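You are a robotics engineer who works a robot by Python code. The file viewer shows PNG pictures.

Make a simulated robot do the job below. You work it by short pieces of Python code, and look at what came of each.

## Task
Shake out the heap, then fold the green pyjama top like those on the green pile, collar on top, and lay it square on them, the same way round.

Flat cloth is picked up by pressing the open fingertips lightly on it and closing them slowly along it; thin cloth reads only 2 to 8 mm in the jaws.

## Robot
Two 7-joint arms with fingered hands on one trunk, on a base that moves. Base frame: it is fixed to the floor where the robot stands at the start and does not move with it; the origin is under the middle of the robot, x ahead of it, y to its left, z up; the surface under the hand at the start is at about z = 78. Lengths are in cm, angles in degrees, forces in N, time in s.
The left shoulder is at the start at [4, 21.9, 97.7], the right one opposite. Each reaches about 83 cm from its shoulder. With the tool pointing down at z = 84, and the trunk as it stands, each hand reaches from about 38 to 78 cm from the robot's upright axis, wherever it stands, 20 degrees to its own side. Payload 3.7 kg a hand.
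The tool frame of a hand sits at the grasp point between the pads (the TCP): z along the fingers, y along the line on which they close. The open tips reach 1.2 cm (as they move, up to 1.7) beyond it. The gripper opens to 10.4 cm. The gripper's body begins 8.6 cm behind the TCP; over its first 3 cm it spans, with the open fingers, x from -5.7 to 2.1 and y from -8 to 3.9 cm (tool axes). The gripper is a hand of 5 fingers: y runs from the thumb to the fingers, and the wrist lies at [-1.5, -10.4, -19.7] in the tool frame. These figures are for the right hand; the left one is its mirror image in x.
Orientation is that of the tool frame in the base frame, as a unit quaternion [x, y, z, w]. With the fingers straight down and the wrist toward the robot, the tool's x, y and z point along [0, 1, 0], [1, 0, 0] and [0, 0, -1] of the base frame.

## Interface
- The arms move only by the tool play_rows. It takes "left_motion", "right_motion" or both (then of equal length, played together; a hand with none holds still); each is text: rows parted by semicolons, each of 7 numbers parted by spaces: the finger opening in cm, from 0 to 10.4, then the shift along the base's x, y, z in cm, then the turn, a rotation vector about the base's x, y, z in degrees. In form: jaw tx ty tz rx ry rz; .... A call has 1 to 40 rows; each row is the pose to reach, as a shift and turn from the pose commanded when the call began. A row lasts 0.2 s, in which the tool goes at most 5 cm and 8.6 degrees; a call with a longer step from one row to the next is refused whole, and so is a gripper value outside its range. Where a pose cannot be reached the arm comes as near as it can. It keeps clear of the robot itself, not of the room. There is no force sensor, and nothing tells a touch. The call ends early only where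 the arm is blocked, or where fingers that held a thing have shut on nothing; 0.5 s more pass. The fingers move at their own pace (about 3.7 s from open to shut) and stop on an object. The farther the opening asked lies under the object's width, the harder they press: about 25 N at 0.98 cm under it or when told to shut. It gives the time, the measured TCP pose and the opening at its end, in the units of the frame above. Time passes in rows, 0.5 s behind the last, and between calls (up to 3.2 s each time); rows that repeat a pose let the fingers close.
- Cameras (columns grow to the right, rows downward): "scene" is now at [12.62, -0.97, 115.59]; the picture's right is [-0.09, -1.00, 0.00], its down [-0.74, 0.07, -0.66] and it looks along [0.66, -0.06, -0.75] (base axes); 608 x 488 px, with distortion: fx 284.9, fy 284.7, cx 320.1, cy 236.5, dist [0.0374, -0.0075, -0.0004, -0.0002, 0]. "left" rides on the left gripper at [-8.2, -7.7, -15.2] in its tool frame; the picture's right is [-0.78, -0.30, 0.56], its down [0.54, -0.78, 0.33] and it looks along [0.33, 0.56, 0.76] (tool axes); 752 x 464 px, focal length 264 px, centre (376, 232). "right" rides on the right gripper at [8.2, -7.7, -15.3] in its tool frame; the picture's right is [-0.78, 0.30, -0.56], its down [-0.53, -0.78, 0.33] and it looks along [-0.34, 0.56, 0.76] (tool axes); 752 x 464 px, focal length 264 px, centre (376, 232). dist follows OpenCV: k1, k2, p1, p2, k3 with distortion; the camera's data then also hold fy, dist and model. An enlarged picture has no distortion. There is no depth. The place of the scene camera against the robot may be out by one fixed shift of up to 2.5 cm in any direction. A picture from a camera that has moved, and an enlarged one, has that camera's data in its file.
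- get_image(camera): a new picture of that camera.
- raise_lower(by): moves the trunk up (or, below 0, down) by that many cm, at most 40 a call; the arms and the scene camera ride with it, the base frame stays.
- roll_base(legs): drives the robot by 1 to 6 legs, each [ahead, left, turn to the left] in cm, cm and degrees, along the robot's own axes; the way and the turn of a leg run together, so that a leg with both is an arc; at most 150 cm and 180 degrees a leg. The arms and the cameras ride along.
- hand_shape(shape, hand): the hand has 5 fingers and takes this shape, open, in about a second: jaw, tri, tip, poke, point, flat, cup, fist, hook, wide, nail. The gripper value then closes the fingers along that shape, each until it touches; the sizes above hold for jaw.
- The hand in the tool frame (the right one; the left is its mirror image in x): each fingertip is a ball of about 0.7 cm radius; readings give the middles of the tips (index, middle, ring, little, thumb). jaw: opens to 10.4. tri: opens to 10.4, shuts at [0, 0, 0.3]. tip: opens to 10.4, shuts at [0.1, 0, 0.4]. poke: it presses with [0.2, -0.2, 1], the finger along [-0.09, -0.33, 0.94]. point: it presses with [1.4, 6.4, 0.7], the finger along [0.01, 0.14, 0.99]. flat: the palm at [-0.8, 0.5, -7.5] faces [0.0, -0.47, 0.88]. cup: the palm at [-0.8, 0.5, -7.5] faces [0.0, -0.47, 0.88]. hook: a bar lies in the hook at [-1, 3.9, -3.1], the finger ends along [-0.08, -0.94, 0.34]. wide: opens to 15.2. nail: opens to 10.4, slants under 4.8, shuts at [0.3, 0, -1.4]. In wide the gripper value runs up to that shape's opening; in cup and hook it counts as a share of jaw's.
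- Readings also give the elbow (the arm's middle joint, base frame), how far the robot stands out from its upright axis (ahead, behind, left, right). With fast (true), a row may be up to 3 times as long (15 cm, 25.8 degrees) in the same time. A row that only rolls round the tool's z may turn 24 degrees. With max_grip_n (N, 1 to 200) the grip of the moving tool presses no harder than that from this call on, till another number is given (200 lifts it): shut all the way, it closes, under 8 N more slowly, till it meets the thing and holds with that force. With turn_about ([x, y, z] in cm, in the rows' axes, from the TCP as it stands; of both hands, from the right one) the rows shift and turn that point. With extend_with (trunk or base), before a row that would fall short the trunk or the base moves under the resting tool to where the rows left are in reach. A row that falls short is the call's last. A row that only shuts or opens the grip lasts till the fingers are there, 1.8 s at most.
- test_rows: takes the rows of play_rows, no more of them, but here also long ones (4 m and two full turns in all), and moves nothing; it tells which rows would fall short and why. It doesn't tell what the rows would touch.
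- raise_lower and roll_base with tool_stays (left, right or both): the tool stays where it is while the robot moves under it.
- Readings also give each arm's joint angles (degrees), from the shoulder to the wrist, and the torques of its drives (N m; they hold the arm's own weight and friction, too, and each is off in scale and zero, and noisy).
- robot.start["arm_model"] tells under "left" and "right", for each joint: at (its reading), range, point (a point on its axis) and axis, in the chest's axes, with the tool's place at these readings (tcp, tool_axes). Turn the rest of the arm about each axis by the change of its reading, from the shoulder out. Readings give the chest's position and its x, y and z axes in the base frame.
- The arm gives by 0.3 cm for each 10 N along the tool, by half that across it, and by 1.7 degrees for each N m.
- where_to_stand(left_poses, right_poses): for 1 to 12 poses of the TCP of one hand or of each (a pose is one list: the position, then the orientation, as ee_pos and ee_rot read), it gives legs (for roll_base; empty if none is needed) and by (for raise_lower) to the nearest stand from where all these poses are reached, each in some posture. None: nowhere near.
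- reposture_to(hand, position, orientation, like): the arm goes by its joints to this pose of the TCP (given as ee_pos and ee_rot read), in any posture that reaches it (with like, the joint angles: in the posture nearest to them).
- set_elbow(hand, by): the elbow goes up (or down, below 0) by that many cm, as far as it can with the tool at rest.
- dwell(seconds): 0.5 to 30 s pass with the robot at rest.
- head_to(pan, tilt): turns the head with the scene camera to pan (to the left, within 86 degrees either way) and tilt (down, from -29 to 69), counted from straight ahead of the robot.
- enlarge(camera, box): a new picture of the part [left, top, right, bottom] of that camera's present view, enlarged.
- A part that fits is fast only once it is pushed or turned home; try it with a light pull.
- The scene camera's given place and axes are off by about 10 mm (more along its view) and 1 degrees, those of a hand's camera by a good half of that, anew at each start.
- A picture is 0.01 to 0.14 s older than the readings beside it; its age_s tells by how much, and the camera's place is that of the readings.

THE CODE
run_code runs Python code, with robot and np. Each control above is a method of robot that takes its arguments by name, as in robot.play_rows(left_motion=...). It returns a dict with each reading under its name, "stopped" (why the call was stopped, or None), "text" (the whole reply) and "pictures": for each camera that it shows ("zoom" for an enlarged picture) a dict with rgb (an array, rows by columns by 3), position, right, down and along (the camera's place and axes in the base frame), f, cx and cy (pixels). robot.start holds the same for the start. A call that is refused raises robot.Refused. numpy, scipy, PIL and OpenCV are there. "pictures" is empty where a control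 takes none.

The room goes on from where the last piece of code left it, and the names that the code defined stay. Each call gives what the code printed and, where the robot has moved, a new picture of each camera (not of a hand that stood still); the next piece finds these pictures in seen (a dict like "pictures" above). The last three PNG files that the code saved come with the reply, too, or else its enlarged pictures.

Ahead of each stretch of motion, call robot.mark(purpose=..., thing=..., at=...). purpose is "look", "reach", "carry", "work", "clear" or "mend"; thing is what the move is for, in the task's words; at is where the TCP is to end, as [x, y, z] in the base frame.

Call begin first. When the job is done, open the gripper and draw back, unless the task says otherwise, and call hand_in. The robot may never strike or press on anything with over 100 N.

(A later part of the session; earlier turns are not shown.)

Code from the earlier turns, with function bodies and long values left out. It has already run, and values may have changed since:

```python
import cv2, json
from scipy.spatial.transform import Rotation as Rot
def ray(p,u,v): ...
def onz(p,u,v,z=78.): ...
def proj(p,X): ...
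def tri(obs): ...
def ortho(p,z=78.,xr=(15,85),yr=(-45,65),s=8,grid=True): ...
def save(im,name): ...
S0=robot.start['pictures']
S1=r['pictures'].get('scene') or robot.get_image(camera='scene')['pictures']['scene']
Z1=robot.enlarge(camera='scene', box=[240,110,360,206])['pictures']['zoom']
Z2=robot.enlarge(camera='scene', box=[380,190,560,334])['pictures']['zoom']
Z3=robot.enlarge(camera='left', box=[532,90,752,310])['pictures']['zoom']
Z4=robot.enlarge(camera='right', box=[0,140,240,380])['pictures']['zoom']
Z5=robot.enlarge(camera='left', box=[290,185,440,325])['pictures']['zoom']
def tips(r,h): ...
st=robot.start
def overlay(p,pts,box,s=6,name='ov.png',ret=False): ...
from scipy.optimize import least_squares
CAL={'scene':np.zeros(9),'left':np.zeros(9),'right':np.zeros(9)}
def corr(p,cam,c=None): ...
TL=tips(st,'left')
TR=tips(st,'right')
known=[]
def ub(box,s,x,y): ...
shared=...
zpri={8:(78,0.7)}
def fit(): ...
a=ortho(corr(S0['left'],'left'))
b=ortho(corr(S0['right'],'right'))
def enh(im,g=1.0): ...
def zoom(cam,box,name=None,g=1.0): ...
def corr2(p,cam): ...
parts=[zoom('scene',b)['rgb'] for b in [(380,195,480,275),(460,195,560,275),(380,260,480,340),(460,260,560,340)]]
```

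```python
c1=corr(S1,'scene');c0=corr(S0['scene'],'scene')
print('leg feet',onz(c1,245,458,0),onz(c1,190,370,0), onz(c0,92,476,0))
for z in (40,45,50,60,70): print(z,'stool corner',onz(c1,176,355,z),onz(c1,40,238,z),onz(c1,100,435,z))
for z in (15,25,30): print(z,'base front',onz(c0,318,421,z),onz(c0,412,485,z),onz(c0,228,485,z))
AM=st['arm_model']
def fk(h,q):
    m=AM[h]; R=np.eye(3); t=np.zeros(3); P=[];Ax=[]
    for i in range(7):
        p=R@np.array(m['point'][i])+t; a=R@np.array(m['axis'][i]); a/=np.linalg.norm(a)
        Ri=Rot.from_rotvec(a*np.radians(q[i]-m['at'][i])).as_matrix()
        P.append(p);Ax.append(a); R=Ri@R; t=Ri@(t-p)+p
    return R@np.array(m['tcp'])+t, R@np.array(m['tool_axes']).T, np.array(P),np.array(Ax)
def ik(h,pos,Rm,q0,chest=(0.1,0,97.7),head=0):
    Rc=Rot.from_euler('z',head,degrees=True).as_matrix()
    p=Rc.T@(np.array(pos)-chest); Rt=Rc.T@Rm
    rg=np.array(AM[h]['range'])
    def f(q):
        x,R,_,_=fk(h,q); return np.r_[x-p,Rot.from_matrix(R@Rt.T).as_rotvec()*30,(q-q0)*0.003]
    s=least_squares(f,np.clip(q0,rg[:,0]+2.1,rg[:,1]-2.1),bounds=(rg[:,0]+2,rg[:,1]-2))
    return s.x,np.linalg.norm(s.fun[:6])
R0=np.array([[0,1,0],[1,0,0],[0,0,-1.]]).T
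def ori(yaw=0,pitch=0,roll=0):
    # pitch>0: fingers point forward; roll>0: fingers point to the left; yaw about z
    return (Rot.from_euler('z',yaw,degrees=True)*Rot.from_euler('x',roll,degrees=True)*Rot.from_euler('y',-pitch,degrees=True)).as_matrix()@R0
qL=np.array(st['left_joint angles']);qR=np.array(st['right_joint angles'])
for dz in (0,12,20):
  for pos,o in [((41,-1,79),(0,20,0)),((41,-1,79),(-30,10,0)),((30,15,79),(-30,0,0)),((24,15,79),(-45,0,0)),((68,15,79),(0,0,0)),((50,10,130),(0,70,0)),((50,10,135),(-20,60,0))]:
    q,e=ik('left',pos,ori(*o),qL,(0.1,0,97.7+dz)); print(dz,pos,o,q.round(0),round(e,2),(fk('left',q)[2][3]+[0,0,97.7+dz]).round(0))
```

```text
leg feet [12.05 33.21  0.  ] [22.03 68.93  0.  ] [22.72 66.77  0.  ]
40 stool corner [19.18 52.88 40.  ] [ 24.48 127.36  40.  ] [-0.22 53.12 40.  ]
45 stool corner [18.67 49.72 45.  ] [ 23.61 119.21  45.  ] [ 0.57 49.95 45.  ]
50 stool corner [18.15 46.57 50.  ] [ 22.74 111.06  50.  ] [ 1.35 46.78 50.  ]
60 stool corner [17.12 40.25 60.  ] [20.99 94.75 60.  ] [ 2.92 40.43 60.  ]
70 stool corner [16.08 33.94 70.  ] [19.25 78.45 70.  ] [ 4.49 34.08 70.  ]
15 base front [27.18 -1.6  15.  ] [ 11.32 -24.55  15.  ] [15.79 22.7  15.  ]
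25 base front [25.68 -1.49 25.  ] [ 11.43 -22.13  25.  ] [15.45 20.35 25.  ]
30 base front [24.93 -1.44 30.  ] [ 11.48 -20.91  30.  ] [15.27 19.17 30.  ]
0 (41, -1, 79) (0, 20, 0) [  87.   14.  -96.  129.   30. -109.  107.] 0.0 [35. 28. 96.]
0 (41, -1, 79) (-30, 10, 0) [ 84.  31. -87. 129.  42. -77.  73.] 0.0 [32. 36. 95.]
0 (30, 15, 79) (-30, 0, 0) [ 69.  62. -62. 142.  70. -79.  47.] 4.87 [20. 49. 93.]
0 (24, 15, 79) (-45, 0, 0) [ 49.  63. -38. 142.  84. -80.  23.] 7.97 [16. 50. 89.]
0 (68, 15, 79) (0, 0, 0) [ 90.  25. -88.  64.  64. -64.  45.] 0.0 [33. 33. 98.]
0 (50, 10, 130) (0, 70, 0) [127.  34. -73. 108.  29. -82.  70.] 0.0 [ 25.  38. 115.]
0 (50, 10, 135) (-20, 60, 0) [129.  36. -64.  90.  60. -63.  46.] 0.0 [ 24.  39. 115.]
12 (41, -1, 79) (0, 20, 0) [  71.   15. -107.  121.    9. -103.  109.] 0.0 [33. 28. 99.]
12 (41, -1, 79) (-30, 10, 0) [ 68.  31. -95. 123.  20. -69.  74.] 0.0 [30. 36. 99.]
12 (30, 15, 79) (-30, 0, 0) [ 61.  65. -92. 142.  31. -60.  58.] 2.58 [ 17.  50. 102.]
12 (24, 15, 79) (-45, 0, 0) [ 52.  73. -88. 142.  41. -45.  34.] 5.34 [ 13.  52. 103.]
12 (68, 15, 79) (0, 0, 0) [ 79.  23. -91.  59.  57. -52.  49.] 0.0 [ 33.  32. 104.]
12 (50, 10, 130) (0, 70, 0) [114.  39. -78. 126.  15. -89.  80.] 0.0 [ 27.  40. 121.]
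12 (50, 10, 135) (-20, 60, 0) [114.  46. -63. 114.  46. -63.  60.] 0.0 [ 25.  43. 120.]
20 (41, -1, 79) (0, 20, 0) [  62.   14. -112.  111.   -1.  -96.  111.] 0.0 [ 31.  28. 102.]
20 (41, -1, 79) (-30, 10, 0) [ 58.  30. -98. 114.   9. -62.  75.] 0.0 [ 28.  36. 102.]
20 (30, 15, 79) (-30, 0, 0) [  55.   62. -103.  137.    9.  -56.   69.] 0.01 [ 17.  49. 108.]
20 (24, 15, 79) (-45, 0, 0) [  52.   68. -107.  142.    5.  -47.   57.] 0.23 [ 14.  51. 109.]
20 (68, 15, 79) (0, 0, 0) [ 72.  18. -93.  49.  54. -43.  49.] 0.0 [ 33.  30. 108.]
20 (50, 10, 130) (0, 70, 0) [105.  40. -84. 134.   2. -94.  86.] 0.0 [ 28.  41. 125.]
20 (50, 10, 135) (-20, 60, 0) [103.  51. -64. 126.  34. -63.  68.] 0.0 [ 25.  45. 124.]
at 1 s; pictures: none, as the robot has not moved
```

```python
robot.mark(purpose='reach',thing='green pyjama top',at=[41,-1,80])
r=robot.raise_lower(by=18,tool_stays='both'); print(r['stopped'])
r=robot.head_to(pan=0,tilt=56)
def brief(r):
    print('t',r.get('t'),'stopped',r['stopped'])
    for h in ('left','right'):
        if h+'_ee_pos' in r: print(h,r[h+'_ee_pos'],r[h+'_ee_rot'],'gap',r[h+'_finger_gap'],'q',r[h+'_joint angles'],'tq',r[h+'_joint torques'])
    print(r.get('chest position'),r.get('robot x, y, heading'))
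brief(r); LAST=r
def pic(cam): return corr(robot.get_image(camera=cam)['pictures'][cam],cam)
S2raw=robot.get_image(camera='scene')['pictures']['scene'];S2=corr(S2raw,'scene')
uv=proj(S2,[48,0,80]);print(uv)
Z7raw=robot.enlarge(camera='scene',box=[int(uv[0]-80),int(uv[1]-64),int(uv[0]+80),int(uv[1]+64)])['pictures']['zoom'];Z7=corr(Z7raw,'scene')
save(enh(Z7['rgb']),'a.png')
save(enh(ortho(Z7,z=79,xr=(33,65),yr=(-16,16),s=22),0.5),'b.png')
save(ortho(S2),'c.png')
```

```text
None
t 5.9 stopped None
left [44.87, 23.84, 101.01] [0.708, 0.706, 0.002, 0.002] gap 10.37 q [94.7, 65.9, -84.1, 127.3, 64.6, -79.2, 63.1] tq [10.52, -0.6, 6.64, -0.3, -0.65, 0.41, 0.04]
right [51.42, -23.75, 106.31] [0.708, 0.706, 0.003, 0.0] gap 10.37 q [102.1, 57.0, -85.1, 110.0, -108.5, 79.5, -125.6] tq [12.85, -0.64, 6.01, -0.03, -0.67, -0.41, 0.03]
[0.21, -0.0, 115.53] [0.01, -0.21, -0.2]
[321.66 223.52]
at 6 s; pictures: scene, a.png, b.png, c.png
```

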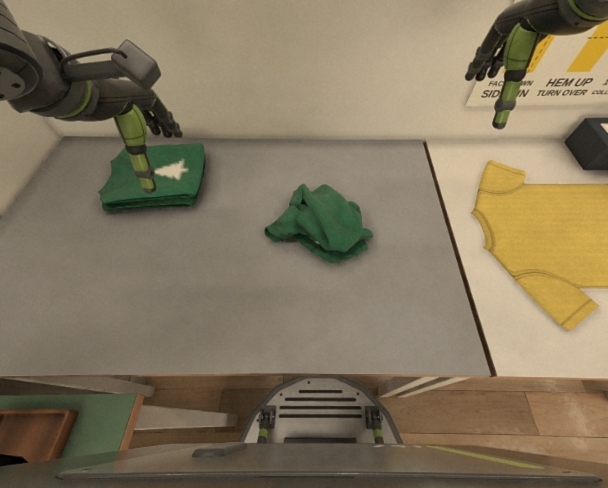

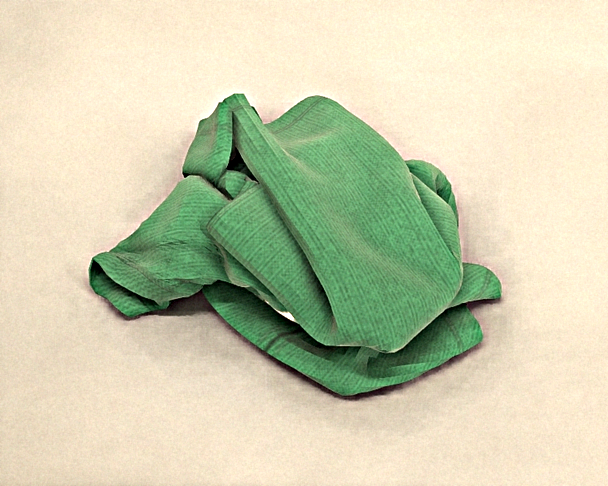

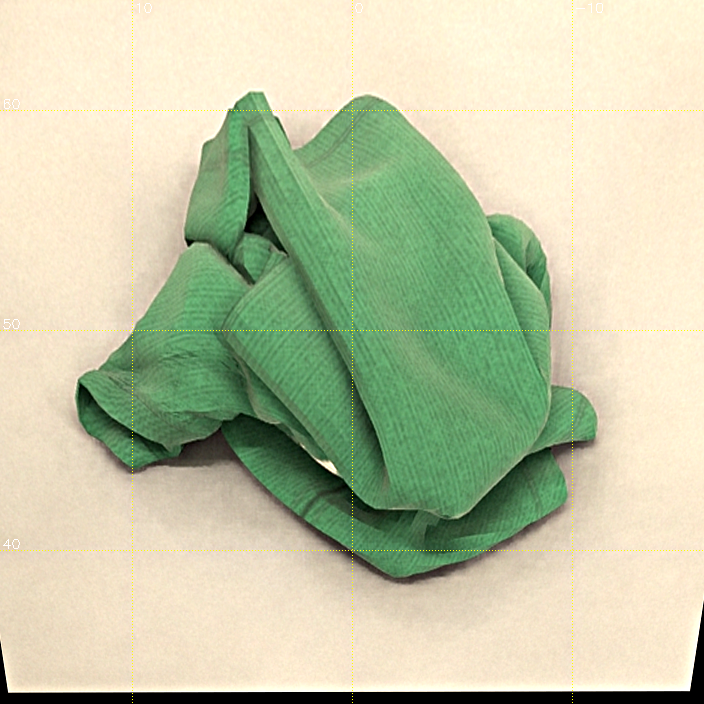

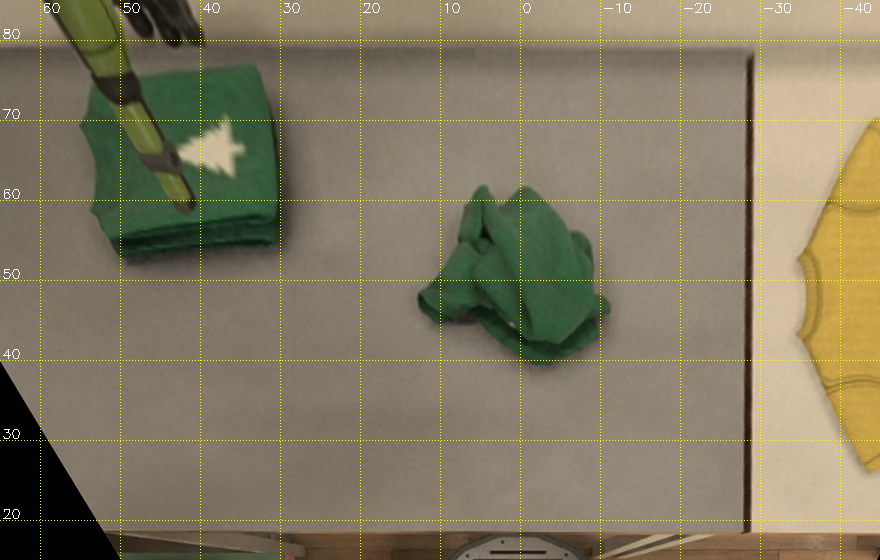

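```python
TL2=tips(LAST,'left');TR2=tips(LAST,'right')
Zl=robot.enlarge(camera='scene',box=[105,105,225,201])['pictures']['zoom']
Zr=robot.enlarge(camera='scene',box=[410,45,550,157])['pictures']['zoom']
Zy=robot.enlarge(camera='right',box=[280,190,500,464])['pictures']['zoom']
Zys=robot.enlarge(camera='scene',box=[410,130,570,258])['pictures']['zoom']
def mark(p,pts):
    im=p['rgb'].copy()
    for X in pts:
        u,v=proj(p,X); cv2.circle(im,(int(round(u)),int(round(v))),3,(255,0,0),-1)
    return im
save(np.hstack([mark(corr(Zl,'scene'),TL2),mark(corr(Zr,'scene'),TR2)]),'a.png')
save(Zy['rgb'],'b.png');save(Zys['rgb'],'c.png')
print(proj(corr(Zl,'scene'),TL2),proj(corr(Zr,'scene'),TR2))
```

```text
[[368.19 148.24]
 [317.83 146.58]
 [259.31 135.49]
 [176.12  86.26]
 [229.22 414.97]] [[261.35 146.37]
 [304.4  151.55]
 [356.81 140.43]
 [430.47  88.49]
 [386.78 346.41]]
at 6 s; pictures: a.png, b.png, c.png
```

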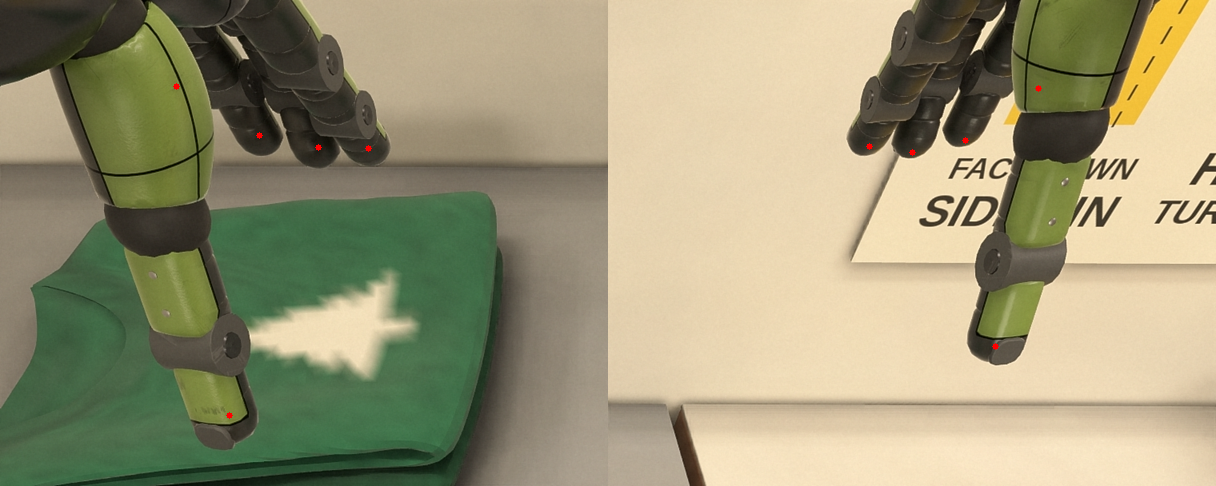

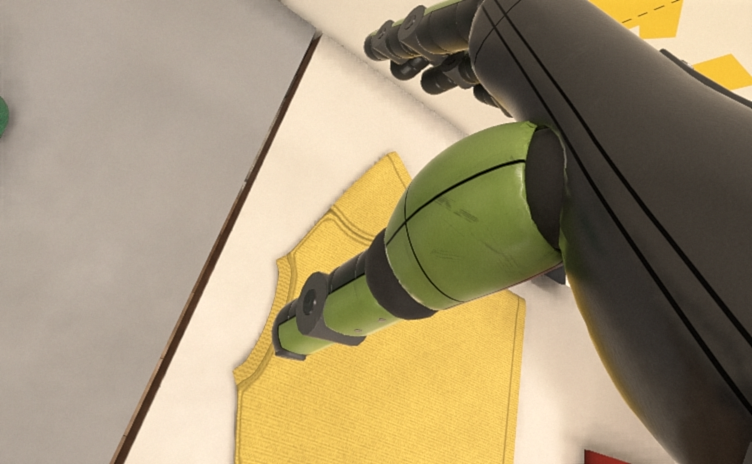

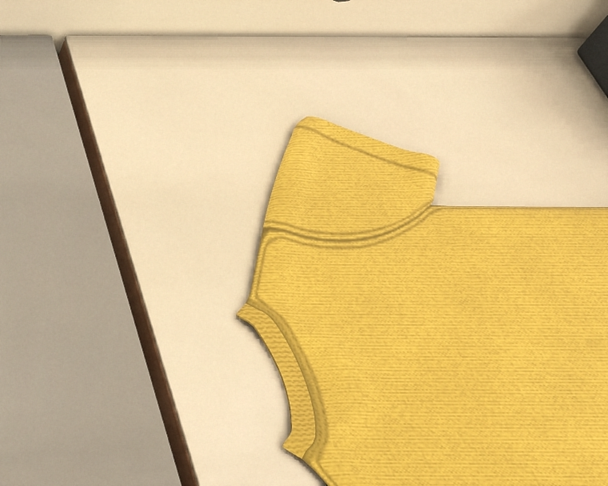

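```python
for i,(x,y) in zip([0,1,2,4],[(367,145),(318,146),(260,135),(226,420)]): known.append((Zl,'scene',x,y,TL2[i]))
for i,(x,y) in zip([0,1,2,4],[(258,137),(303,138),(354,128),(387,338)]): known.append((Zr,'scene',x,y,TR2[i]))
shared[8]+= [(Zys,'scene',52,37),(Zy,'right',315,34)]
shared[1]+= [(Zl,'scene',416,326)]
shared[2]+= [(Zl,'scene',443,458)]
shared[4]+= [(Z7raw,'scene',238,95)]
shared[5]+= [(Z7raw,'scene',92,258)]
shared[6]+= [(Z7raw,'scene',500,298)]
shared[7]+= [(Z7raw,'scene',482,342)]
shared+=[[(Zys,'scene',237,314),(Zy,'right',277,260),(S0['scene'],'scene',477,190)],
[(Zys,'scene',283,447),(Zy,'right',233,371),(S0['scene'],'scene',503,227)],
[(Zys,'scene',307,117),(Zy,'right',393,151),(S0['scene'],'scene',484,139)],
[(Z7raw,'scene',265,350),(Z3,'left',645,360),(Z2,'scene',212,338)]]
zpri={8:(78,1.0)}
fit()
S2=corr(S2raw,'scene');Z7=corr(Z7raw,'scene')
for z in (78,78.5): print(onz(S2,492,376,z),onz(S2,100,375,z),onz(S2,424,141,z),onz(S2,63,137,z))
```

```text
{'scene': array([ 0.35,  0.72,  0.86, -1.07,  0.32,  0.16, -0.13,  1.  , -0.2 ]), 'left': array([-0.56, -0.  ,  0.57, -0.16, -0.26, -0.21,  0.  ,  0.  ,  0.  ]), 'right': array([-0.2 ,  0.3 ,  0.12, -0.07,  0.21, -0.21,  0.  ,  0.  ,  0.  ])}
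[[ 60.2  40.3  82.5]
 [ 60.6  31.3  82.8]
 [ 53.8  28.6  81.7]
 [ 52.7  29.4  79.5]
 [ 54.3   4.3  85. ]
 [ 46.5  12.   80.2]
 [ 44.8 -11.2  78.6]
 [ 41.6  -9.8  79. ]
 [ 76.7 -28.4  78.3]
 [ 51.3 -34.   78.8]
 [ 42.  -34.   78.6]
 [ 68.2 -43.6  78.7]
 [ 40.6   2.5  79.5]]
[ 0.6  1.2  0.9 -1.5  0.5  0.2 -0.1  0.7 -0.1 -1.2 -0.   1.3 -0.4 -0.6 -0.5 -0.4  0.7  0.3 -0.2  0.5 -0.5 -0.5  0.2 -0.3  0.4 -0.5  0.5 -0.9  0.2
  0.3  0.1 -0.3  1.1  0.4  0.1  0.5 -0.4  0.3 -0.2  0.8  0.1  0.1 -0.3 -0.  -0.5 -0.1 -0.5  0.6 -0.8  0.2 -0.  -0.1  0.4  0.1  0.3 -0.2  0.  -0.7
 -0.4  0.1  0.2  0.5 -0.1 -0.9 -0.6  0.4 -0.4  2.1 -0.5 -1.6  1.1 -0.  -0.2  0.1 -0.3 -0.1  0.4  0.4  0.1 -0.3  0.3  1.  -1.4 -0.4  0.1  0.1  1.1
 -2.1  0.4  0.4 -0.2 -0.4  2.   1.  -0.4 -0.3  0.4 -0.2 -0.1  0.6 -0.6 -0.1  0.3 -0.2 -0.3  0.5 -0.3 -2.2 -0.5 -0.7 -0.1  2.4  1.5  1.  -0.2  0.3
  0.2 -0.1 -0.3 -0.3  0.2  0.1  0.6  0.3  0.1  0.1 -0.7 -0.3 -0.8  0.1  0.4  0.1  0.4 -0.1 -0.8  0.8  0.2 -0.9 -0.2  0. ]
[ 17.8  -27.98  78.  ] [18.33 36.65 78.  ] [ 76.98 -28.75  78.  ] [77.9  70.52 78.  ]
[ 17.73 -27.71  78.5 ] [18.27 36.31 78.5 ] [ 76.36 -28.47  78.5 ] [77.27 69.86 78.5 ]
at 6 s; pictures: none, as the robot has not moved
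```

```python
A=zoom('left',(590,165,715,245),'a.png',0.7)
B=zoom('left',(540,200,665,285),'b.png',0.7)
p1=zoom('scene',(255,175,335,255));p2=zoom('scene',(305,195,385,275))
save(enh(np.hstack([p1['rgb'],p2['rgb']]),0.7),'c.png')
```

```text
at 6 s; pictures: a.png, b.png, c.png
```

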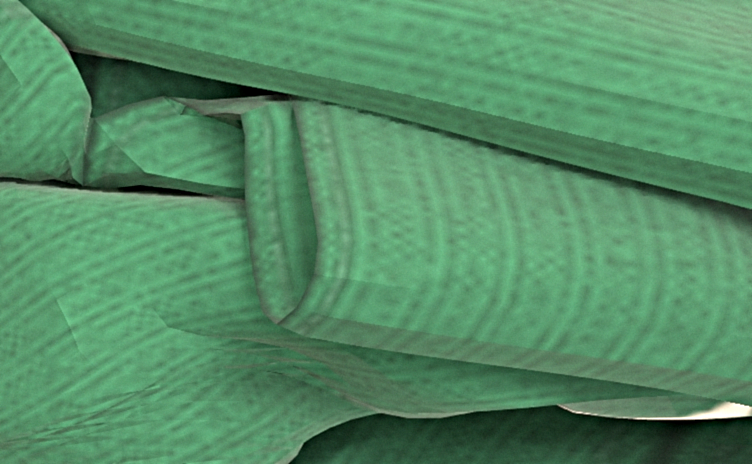

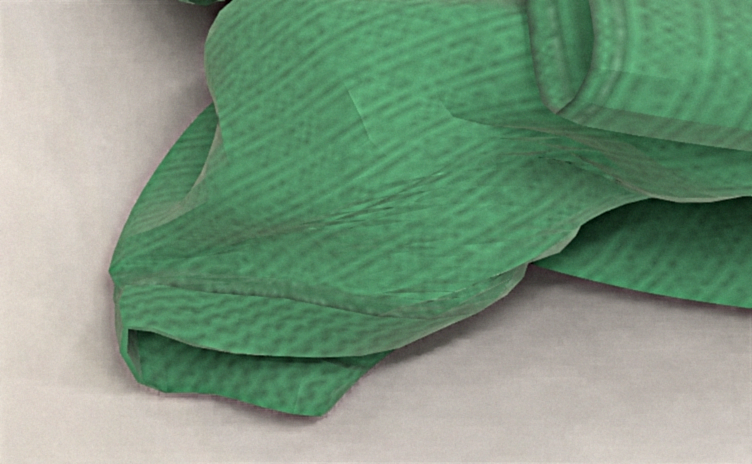

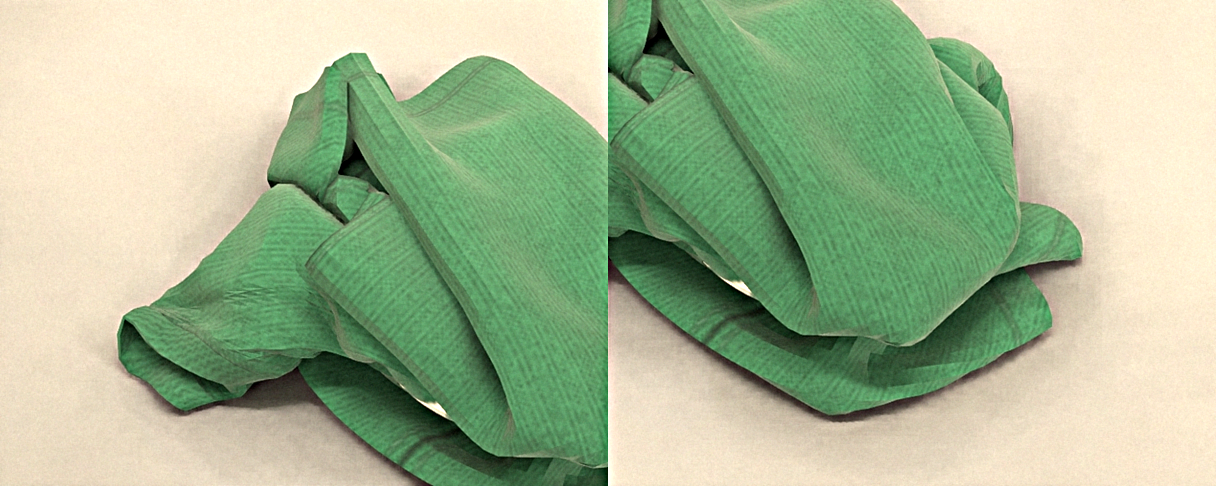

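```python
A=zoom('left',(545,135,670,215),None)
p1=zoom('scene',(268,175,328,235))
p2=zoom('right',(0,150,110,220))
save(enh(A['rgb'],0.7),'a.png');save(enh(p1['rgb'],0.7),'b.png');save(enh(p2['rgb'],0.7),'c.png')
```

```text
at 6 s; pictures: a.png, b.png, c.png
```

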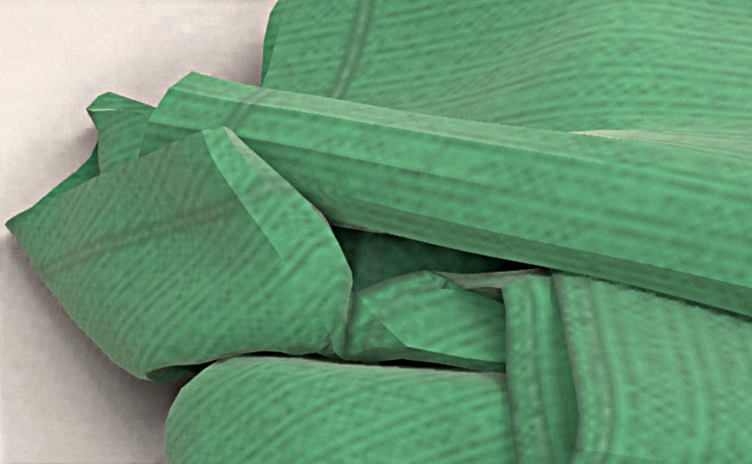

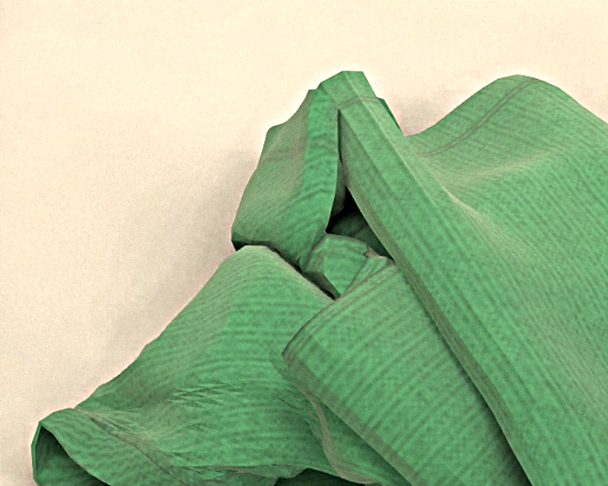

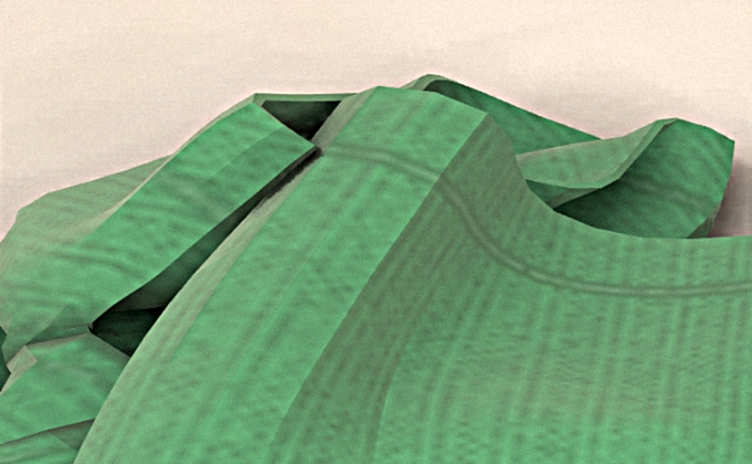

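```python
for n,a,b in [('lefttip',(6,224),(268,128)),('top',(208,131),(310,91)),('bot',(145,378),(233,240)),('right',(340,350),(303,268)),('hem',(192,72),(345,72))]:
    print(n,tri([(A,*a),(p1,*b)]))
print(tri([(A,208,131),(p1,310,91),(p2,250,102)]))

CMD={}
def sync(r,hands=('left','right')):
    for h in hands:
        CMD[h]=dict(p=np.array(r[h+'_ee_pos'],float),R=Rot.from_quat(r[h+'_ee_rot']),j=CMD.get(h,{}).get('j',10.4))
sync(LAST)
from scipy.spatial.transform import Slerp
from scipy.interpolate import PchipInterpolator
def W(p=None,o=None,j=None,n=None): return dict(p=p,o=o,j=j,n=n)
def plan(wps,vmax=4.0,wmax=7.5,smooth=True):
    # wps: {hand:[W,...]} equal length; returns per-row poses
    hands=list(wps); K=len(wps[hands[0]]); keys={}
    for h in hands:
        P=[CMD[h]['p']];Rs=[CMD[h]['R']];J=[CMD[h]['j']]
        for w in wps[h]:
            P.append(P[-1] if w['p'] is None else np.array(w['p'],float))
            o=w['o']; Rs.append(Rs[-1] if o is None else (o if isinstance(o,Rot) else Rot.from_matrix(ori(*o))))
            J.append(J[-1] if w['j'] is None else w['j'])
        keys[h]=(np.array(P),Rs,np.array(J))
    N=[]
    for k in range(K):
        n=1
        for h in hands:
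            P,Rs,J=keys[h]
            n=max(n,np.linalg.norm(P[k+1]-P[k])/vmax,np.degrees((Rs[k+1]*Rs[k].inv()).magnitude())/wmax,wps[h][k]['n'] or 1)
        N.append(int(np.ceil(n-1e-6)))
    for it in range(40):
        T=np.r_[0,np.cumsum(N)]; t=np.arange(0,T[-1]+1); out={}; bad=None
        for h in hands:
            P,Rs,J=keys[h]
            Pp=PchipInterpolator(T,P)(t) if (smooth and K>1) else np.stack([np.interp(t,T,P[:,i]) for i in range(3)],1)
            Rr=Slerp(T,Rot.concatenate(Rs))(t); Jj=np.interp(t,T,J)
            out[h]=(Pp[1:],Rr[1:],Jj[1:])
            d=np.linalg.norm(np.diff(Pp,axis=0),axis=1)
            if d.max()>max(4.9,vmax*1.22): bad=int(np.searchsorted(T,d.argmax(),side='right')-1)
        if bad is None: break
        N[bad]+=1
    return out
def rows(out,i0=0,i1=None):
    d={}
    for h,(P,R,J) in out.items():
        s=[]
        for i in range(i0,len(P) if i1 is None else min(i1,len(P))):
            dp=P[i]-CMD[h]['p']; rv=np.degrees((R[i]*CMD[h]['R'].inv()).as_rotvec())
            s.append(' '.join('%.3f'%x for x in [np.clip(J[i],0,10.4),*dp,*rv]))
        d[h+'_motion']='; '.join(s)
    return d
def test(wps,**k):
    out=plan(wps,**k); n=len(list(out.values())[0][0]); r=robot.test_rows(**rows(out,0,40)); print(n,'rows:',r['text'][:900]); return out
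def play(out,quiet=False,**kw):
    global LAST
    n=len(list(out.values())[0][0])
    for i0 in range(0,n,40):
        r=robot.play_rows(**rows(out,i0,i0+40),**kw); LAST=r; i=min(i0+40,n)-1
        for h,(P,R,J) in out.items(): CMD[h]=dict(p=P[i].copy(),R=R[i],j=float(J[i]))
        err={h:round(float(np.linalg.norm(CMD[h]['p']-r[h+'_ee_pos'])),2) for h in out}
        if r['stopped'] or max(err.values())>1.5:
            print('!!',r['text']); sync(r,list(out)); return r
    if not quiet: brief(r); print('err',err)
    return r
def go(wps,vmax=4.0,wmax=7.5,smooth=True,quiet=False,**kw): return play(plan(wps,vmax,wmax,smooth),quiet,**kw)
test({'left':[W((50,14,96),(0,0,-15),8),W((53.5,7.5,88),(0,0,-20),6),W((53.5,7,81),(0,0,-20),6)]})
test({'right':[W((40,-4,95),(-15,20,10),5),W((40.5,1.5,80),(-20,25,10),3)]});
```

```text
lefttip (array([56.87,  6.71, 79.84]), [0.2, 0.2])
top (array([53.21,  4.92, 85.53]), [0.06, 0.06])
bot (array([51.39,  7.29, 81.45]), [0.18, 0.18])
right (array([49.42,  5.15, 82.82]), [0.08, 0.08])
hem (array([54.88,  4.05, 84.56]), [0.02, 0.02])
(array([53.37,  4.86, 85.3 ]), [0.08, 0.1, 0.05])
9 rows: every row is in reach
left fingertips at the last pose, as now bent (base frame): [[59.2, 6.3, 81.1], [59.3, 7.9, 80.4], [59.4, 9.6, 80.2], [59.1, 11.7, 81.5], [47.5, 6.9, 80.9]]
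11 rows: every row is in reach
right fingertips at the last pose, as now bent (base frame): [[45.5, -0.1, 82.4], [45.1, -1.7, 82.0], [44.3, -3.3, 82.1], [42.8, -4.6, 83.4], [35.6, 3.8, 77.5]]
at 6 s; pictures: scene
```

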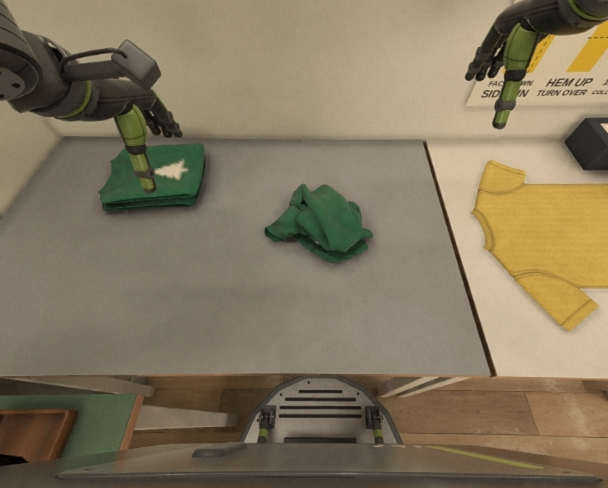

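```python
robot.mark(purpose='reach',thing='green pyjama top (far shoulder)',at=[53.8,6.6,80.6])
r=go({'left':[W((51,14,95),(0,0,-12),8,5),W((53.8,8.6,86.5),(0,0,-20),6.5,4)]})
L=pic('left'); G=[np.array(x) for x in [(56.87,6.71,79.84),(53.21,4.92,85.53),(51.39,7.29,81.45),(49.42,5.15,82.82),(54.88,4.05,84.56)]]
save(enh(mark(L,G+list(tips(r,'left'))),0.3),'a.png')
```

```text
t 8.8 stopped None
left [53.77, 8.61, 86.69] [0.697, 0.696, -0.122, 0.123] gap 6.54 q [73.6, 42.1, -88.9, 103.7, 44.9, -52.7, 81.2] tq [14.89, 1.66, 7.52, 2.11, -0.42, 0.51, -0.04]
right [51.42, -23.81, 106.33] [0.708, 0.706, 0.003, -0.001] gap 10.37 q [102.1, 57.1, -85.1, 110.2, -108.5, 79.5, -125.5] tq [12.3, -1.2, 6.48, -0.2, -0.67, -0.36, 0.04]
[0.29, -0.07, 115.61] [0.01, -0.21, -0.2]
err {'left': 0.19}
at 9 s; pictures: scene, left, a.png
```

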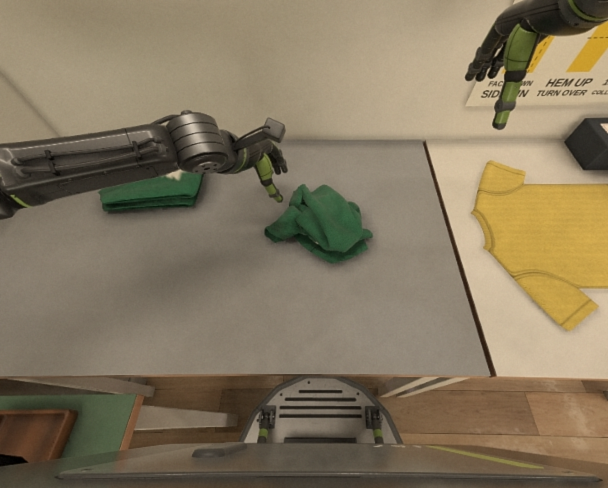

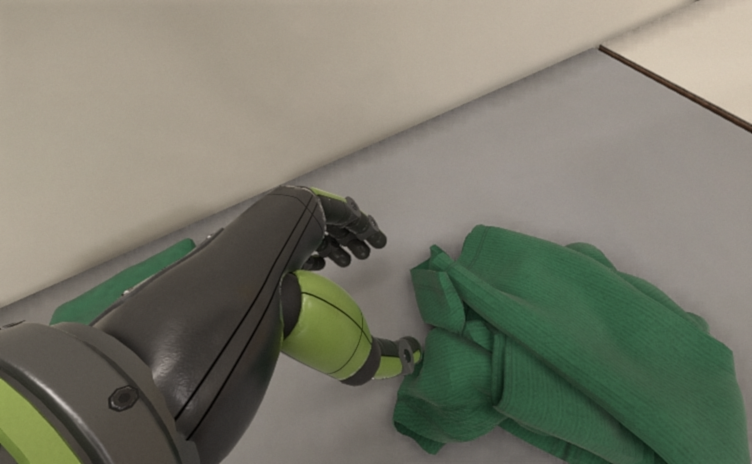

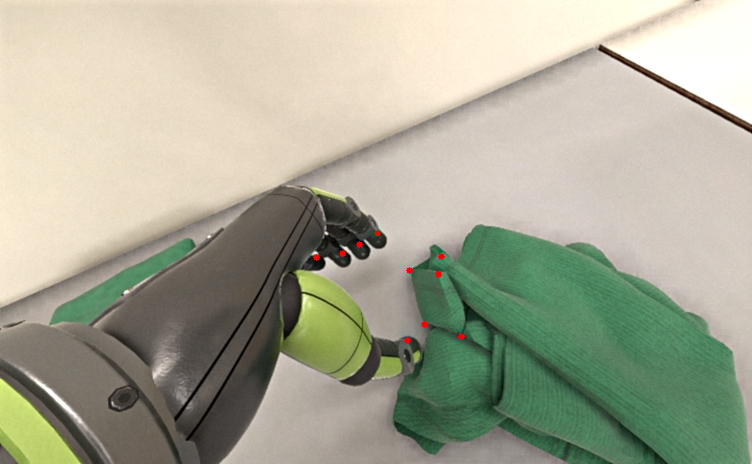

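```python
r=go({'left':[W((53.9,6.0,80.7),None,None,4),W(j=3.0),W(j=0)]})
zoom('left',(330,200,520,380),'a.png',0.4);zoom('scene',(250,160,370,256),'b.png',0.4);
```

```text
t 11.4 stopped None
left [53.9, 5.97, 80.89] [0.697, 0.696, -0.122, 0.123] gap 1.71 q [66.6, 36.1, -89.4, 97.5, 36.4, -49.9, 84.8] tq [14.39, 1.25, 7.25, 2.6, -0.51, 0.53, 0.01]
right [51.42, -23.81, 106.32] [0.708, 0.706, 0.003, -0.001] gap 10.37 q [102.1, 57.1, -85.1, 110.2, -108.5, 79.5, -125.5] tq [12.76, -1.24, 6.24, -0.21, -0.61, -0.39, 0.07]
[0.29, -0.09, 115.61] [0.01, -0.21, -0.2]
err {'left': 0.19}
at 12 s; pictures: scene, left, a.png, b.png
```

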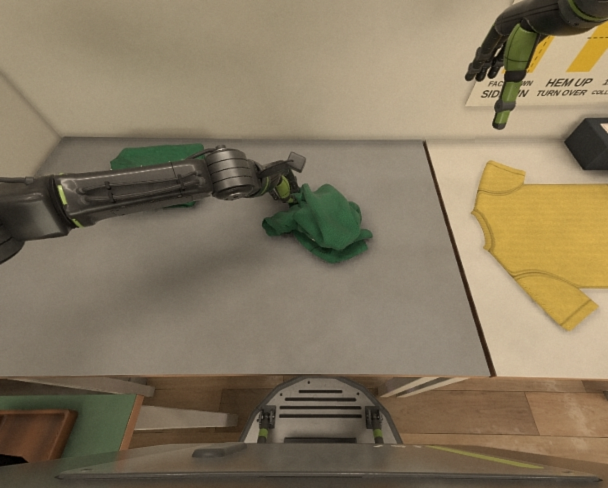

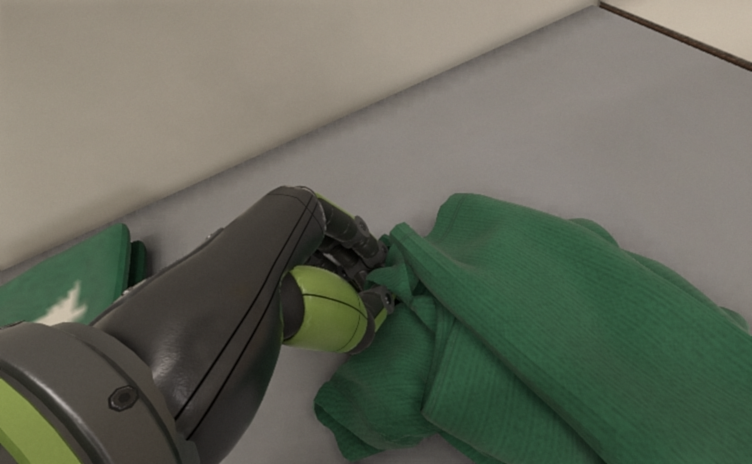

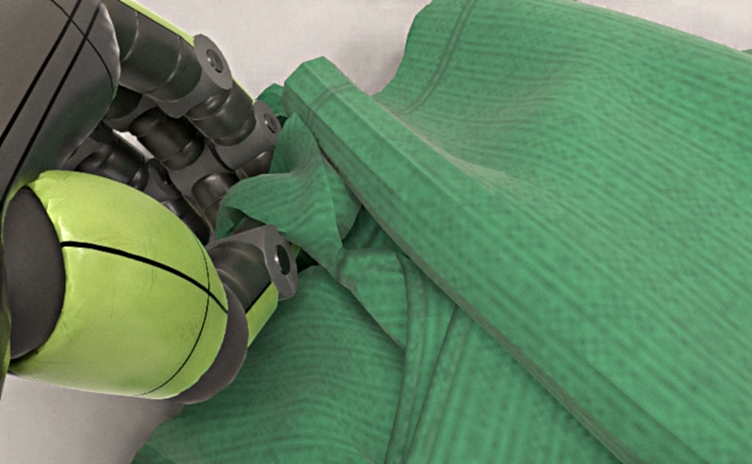

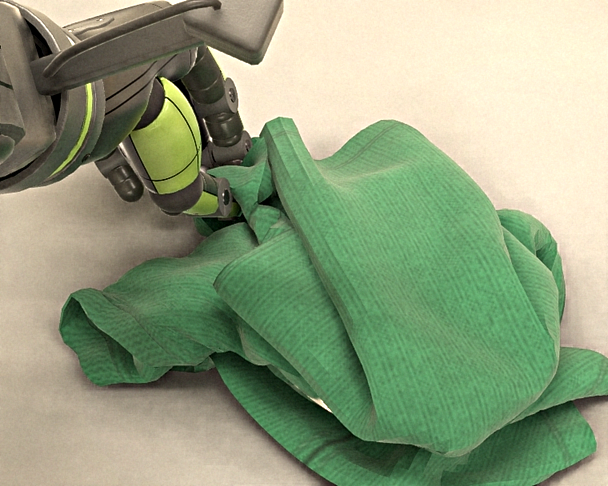

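```python
robot.mark(purpose='work',thing='green pyjama top (draw out the shoulder)',at=[56,19,92])
r=go({'left':[W((54.5,10,84),None,None,3),W((56,19,92),(0,5,-15),None,5)]})
Zs=zoom('scene',(220,150,390,286),'b.png',0.4);
```

```text
t 14.7 stopped None
left [55.88, 18.99, 92.15] [0.697, 0.703, -0.064, 0.122] gap 0.0 q [81.5, 54.9, -89.2, 105.6, 53.1, -51.1, 68.6] tq [13.65, 0.77, 7.81, 0.93, -0.5, 0.67, 0.03]
right [51.4, -23.73, 106.33] [0.708, 0.706, 0.003, -0.001] gap 10.37 q [102.3, 57.0, -85.0, 110.1, -108.4, 79.6, -125.6] tq [12.2, -0.67, 6.26, -0.35, -0.69, -0.45, 0.06]
[0.24, 0.01, 115.47] [0.01, -0.21, -0.2]
err {'left': 0.19}
at 15 s; pictures: scene, left, b.png
```

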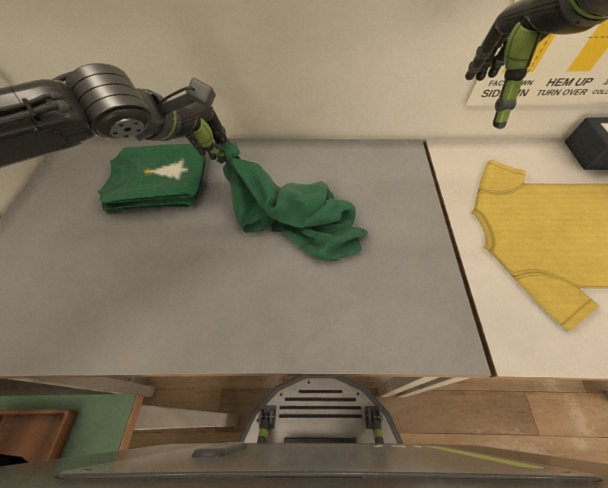

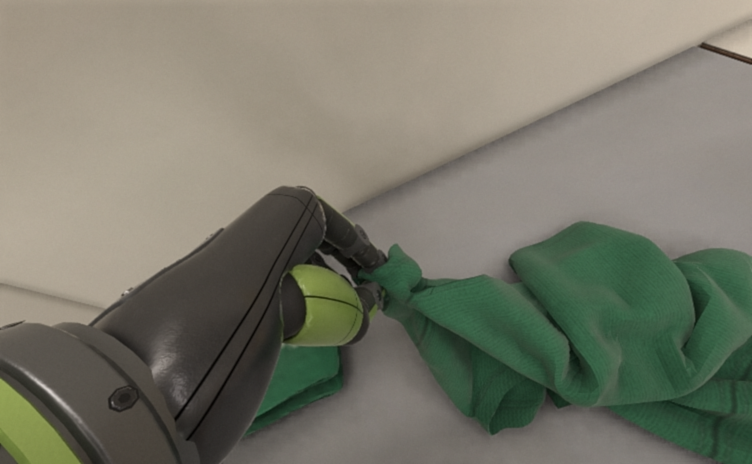

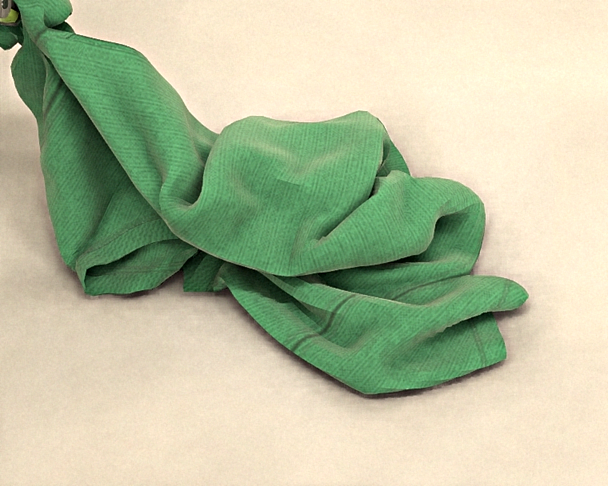

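```python
La=zoom('left',(340,225,580,445),'a.png',0.5);Sa=zoom('scene',(190,125,320,245),'c.png',0.5)
Sn=pic('scene')
save(enh(ortho(Zs,z=79.3,xr=(33,65),yr=(-14,18),s=22),0.5),'b.png')
```

```text
at 15 s; pictures: a.png, c.png, b.png
```

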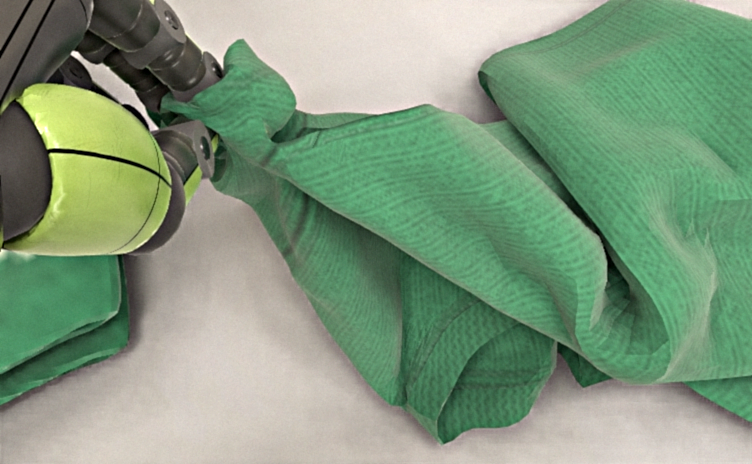

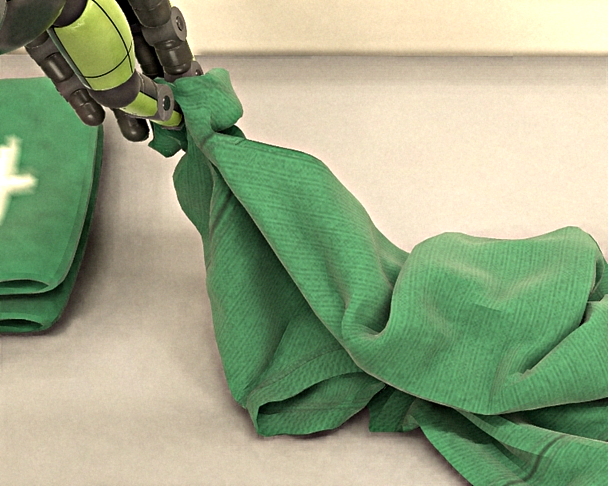

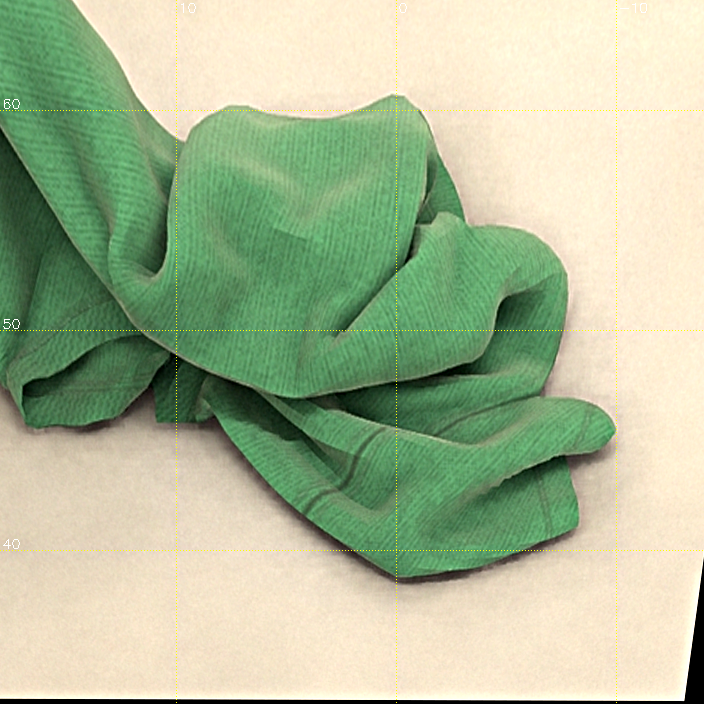

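```python
robot.mark(purpose='reach',thing='green pyjama top (near shoulder)',at=[42.4,3.2,79.5])
wp={'right':[W((45,-6,93),(55,0,0),6,7),W((42.4,3.2,84),(80,0,0),4.2,4)]}
o=test(wp)
r=play(o); print(r['right_fingertips'],r['left_fingertips'])
Rp=pic('right'); Ra=zoom('right',(200,170,460,400),'a.png',0.4)
save(enh(ortho(Rp,z=79.3,xr=(33,55),yr=(-10,16),s=26),0.4),'b.png')
```

```text
12 rows: right hand would fall short: row 11, 12 (row 11: joint 7 at its end (1 is at the shoulder); short by 1.0 cm and 2.0 degrees; another posture of the arm reaches the last pose; with extend_with the robot looks for a place from which the rows are in reach)
right fingertips at the last pose, as now bent (base frame): [[42.7, 9.0, 83.8], [44.4, 8.8, 83.7], [46.1, 8.5, 84.1], [47.5, 8.1, 86.0], [41.3, -2.6, 83.9]]
!! t: 18.7
left_ee_pos: [55.91, 19.05, 92.12]
left_ee_rot: [0.697, 0.703, -0.064, 0.122]
left_finger_gap: 0.04
left_shape: jaw
left_fingertips: [[-0.39, 0.73, 0.35], [1.17, 1.18, 0.56], [2.72, 0.09, 0.04], [4.23, 0.31, -1.21], [0.66, 0.37, -0.24]]
left_joint angles: [81.4, 54.9, -89.3, 105.6, 52.9, -50.9, 68.7]
left_joint torques: [13.73, 1.48, 7.78, 0.97, -0.5, 0.65, 0.03]
left_elbow: [23.69, 46.69, 112.7]
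right_ee_pos: [43.02, 0.31, 87.27]
right_ee_rot: [0.158, 0.987, 0.002, -0.003]
right_finger_gap: 4.71
right_shape: jaw
right_fingertips: [[0.59, 3.06, 0.37], [-1.12, 2.92, 0.35], [-2.76, 3.11, 0.01], [-4.33, 3.33, -1.2], [0.01, -3.1, 0.28]]
right_joint angles: [104.9, 25.4, -125.6, 106.5, -89.0, 21.6, -172.5]
right_joint torques: [14.68, 0.71, 5.88, 0.23, -0.11, -0.66, 0.07]
right_elbow: [32.7, -34.1, 122.11]
right hand out of reach, approached as far as the arm can: row 11 (row 11: joint 7 at its end (1 is at the shoulder); short by 1.0 cm and 2.0 degrees)
right joints allow a turn about the tool's z of: [0.0, 0.0]
trunk travel left (down, up): [-39.4, 7.7]
robot x, y, heading: [0.01, -0.21, -0.2]
stands out: [60.0, 35.0, 54.0, 41.0]
chest position: [0.27, 0.09, 115.64]
chest axes: [[1.0, 0.0, -0.0025], [0.0, 1.0, -0.0008], [0.0025, 0.0008, 1.0]]
head pan, tilt: [0.0, 56.0]
[[0.59, 3.06, 0.37], [-1.12, 2.92, 0.35], [-2.76, 3.11, 0.01], [-4.33, 3.33, -1.2], [0.01, -3.1, 0.28]] [[-0.39, 0.73, 0.35], [1.17, 1.18, 0.56], [2.72, 0.09, 0.04], [4.23, 0.31, -1.21], [0.66, 0.37, -0.24]]
at 19 s; pictures: scene, right, a.png, b.png
```

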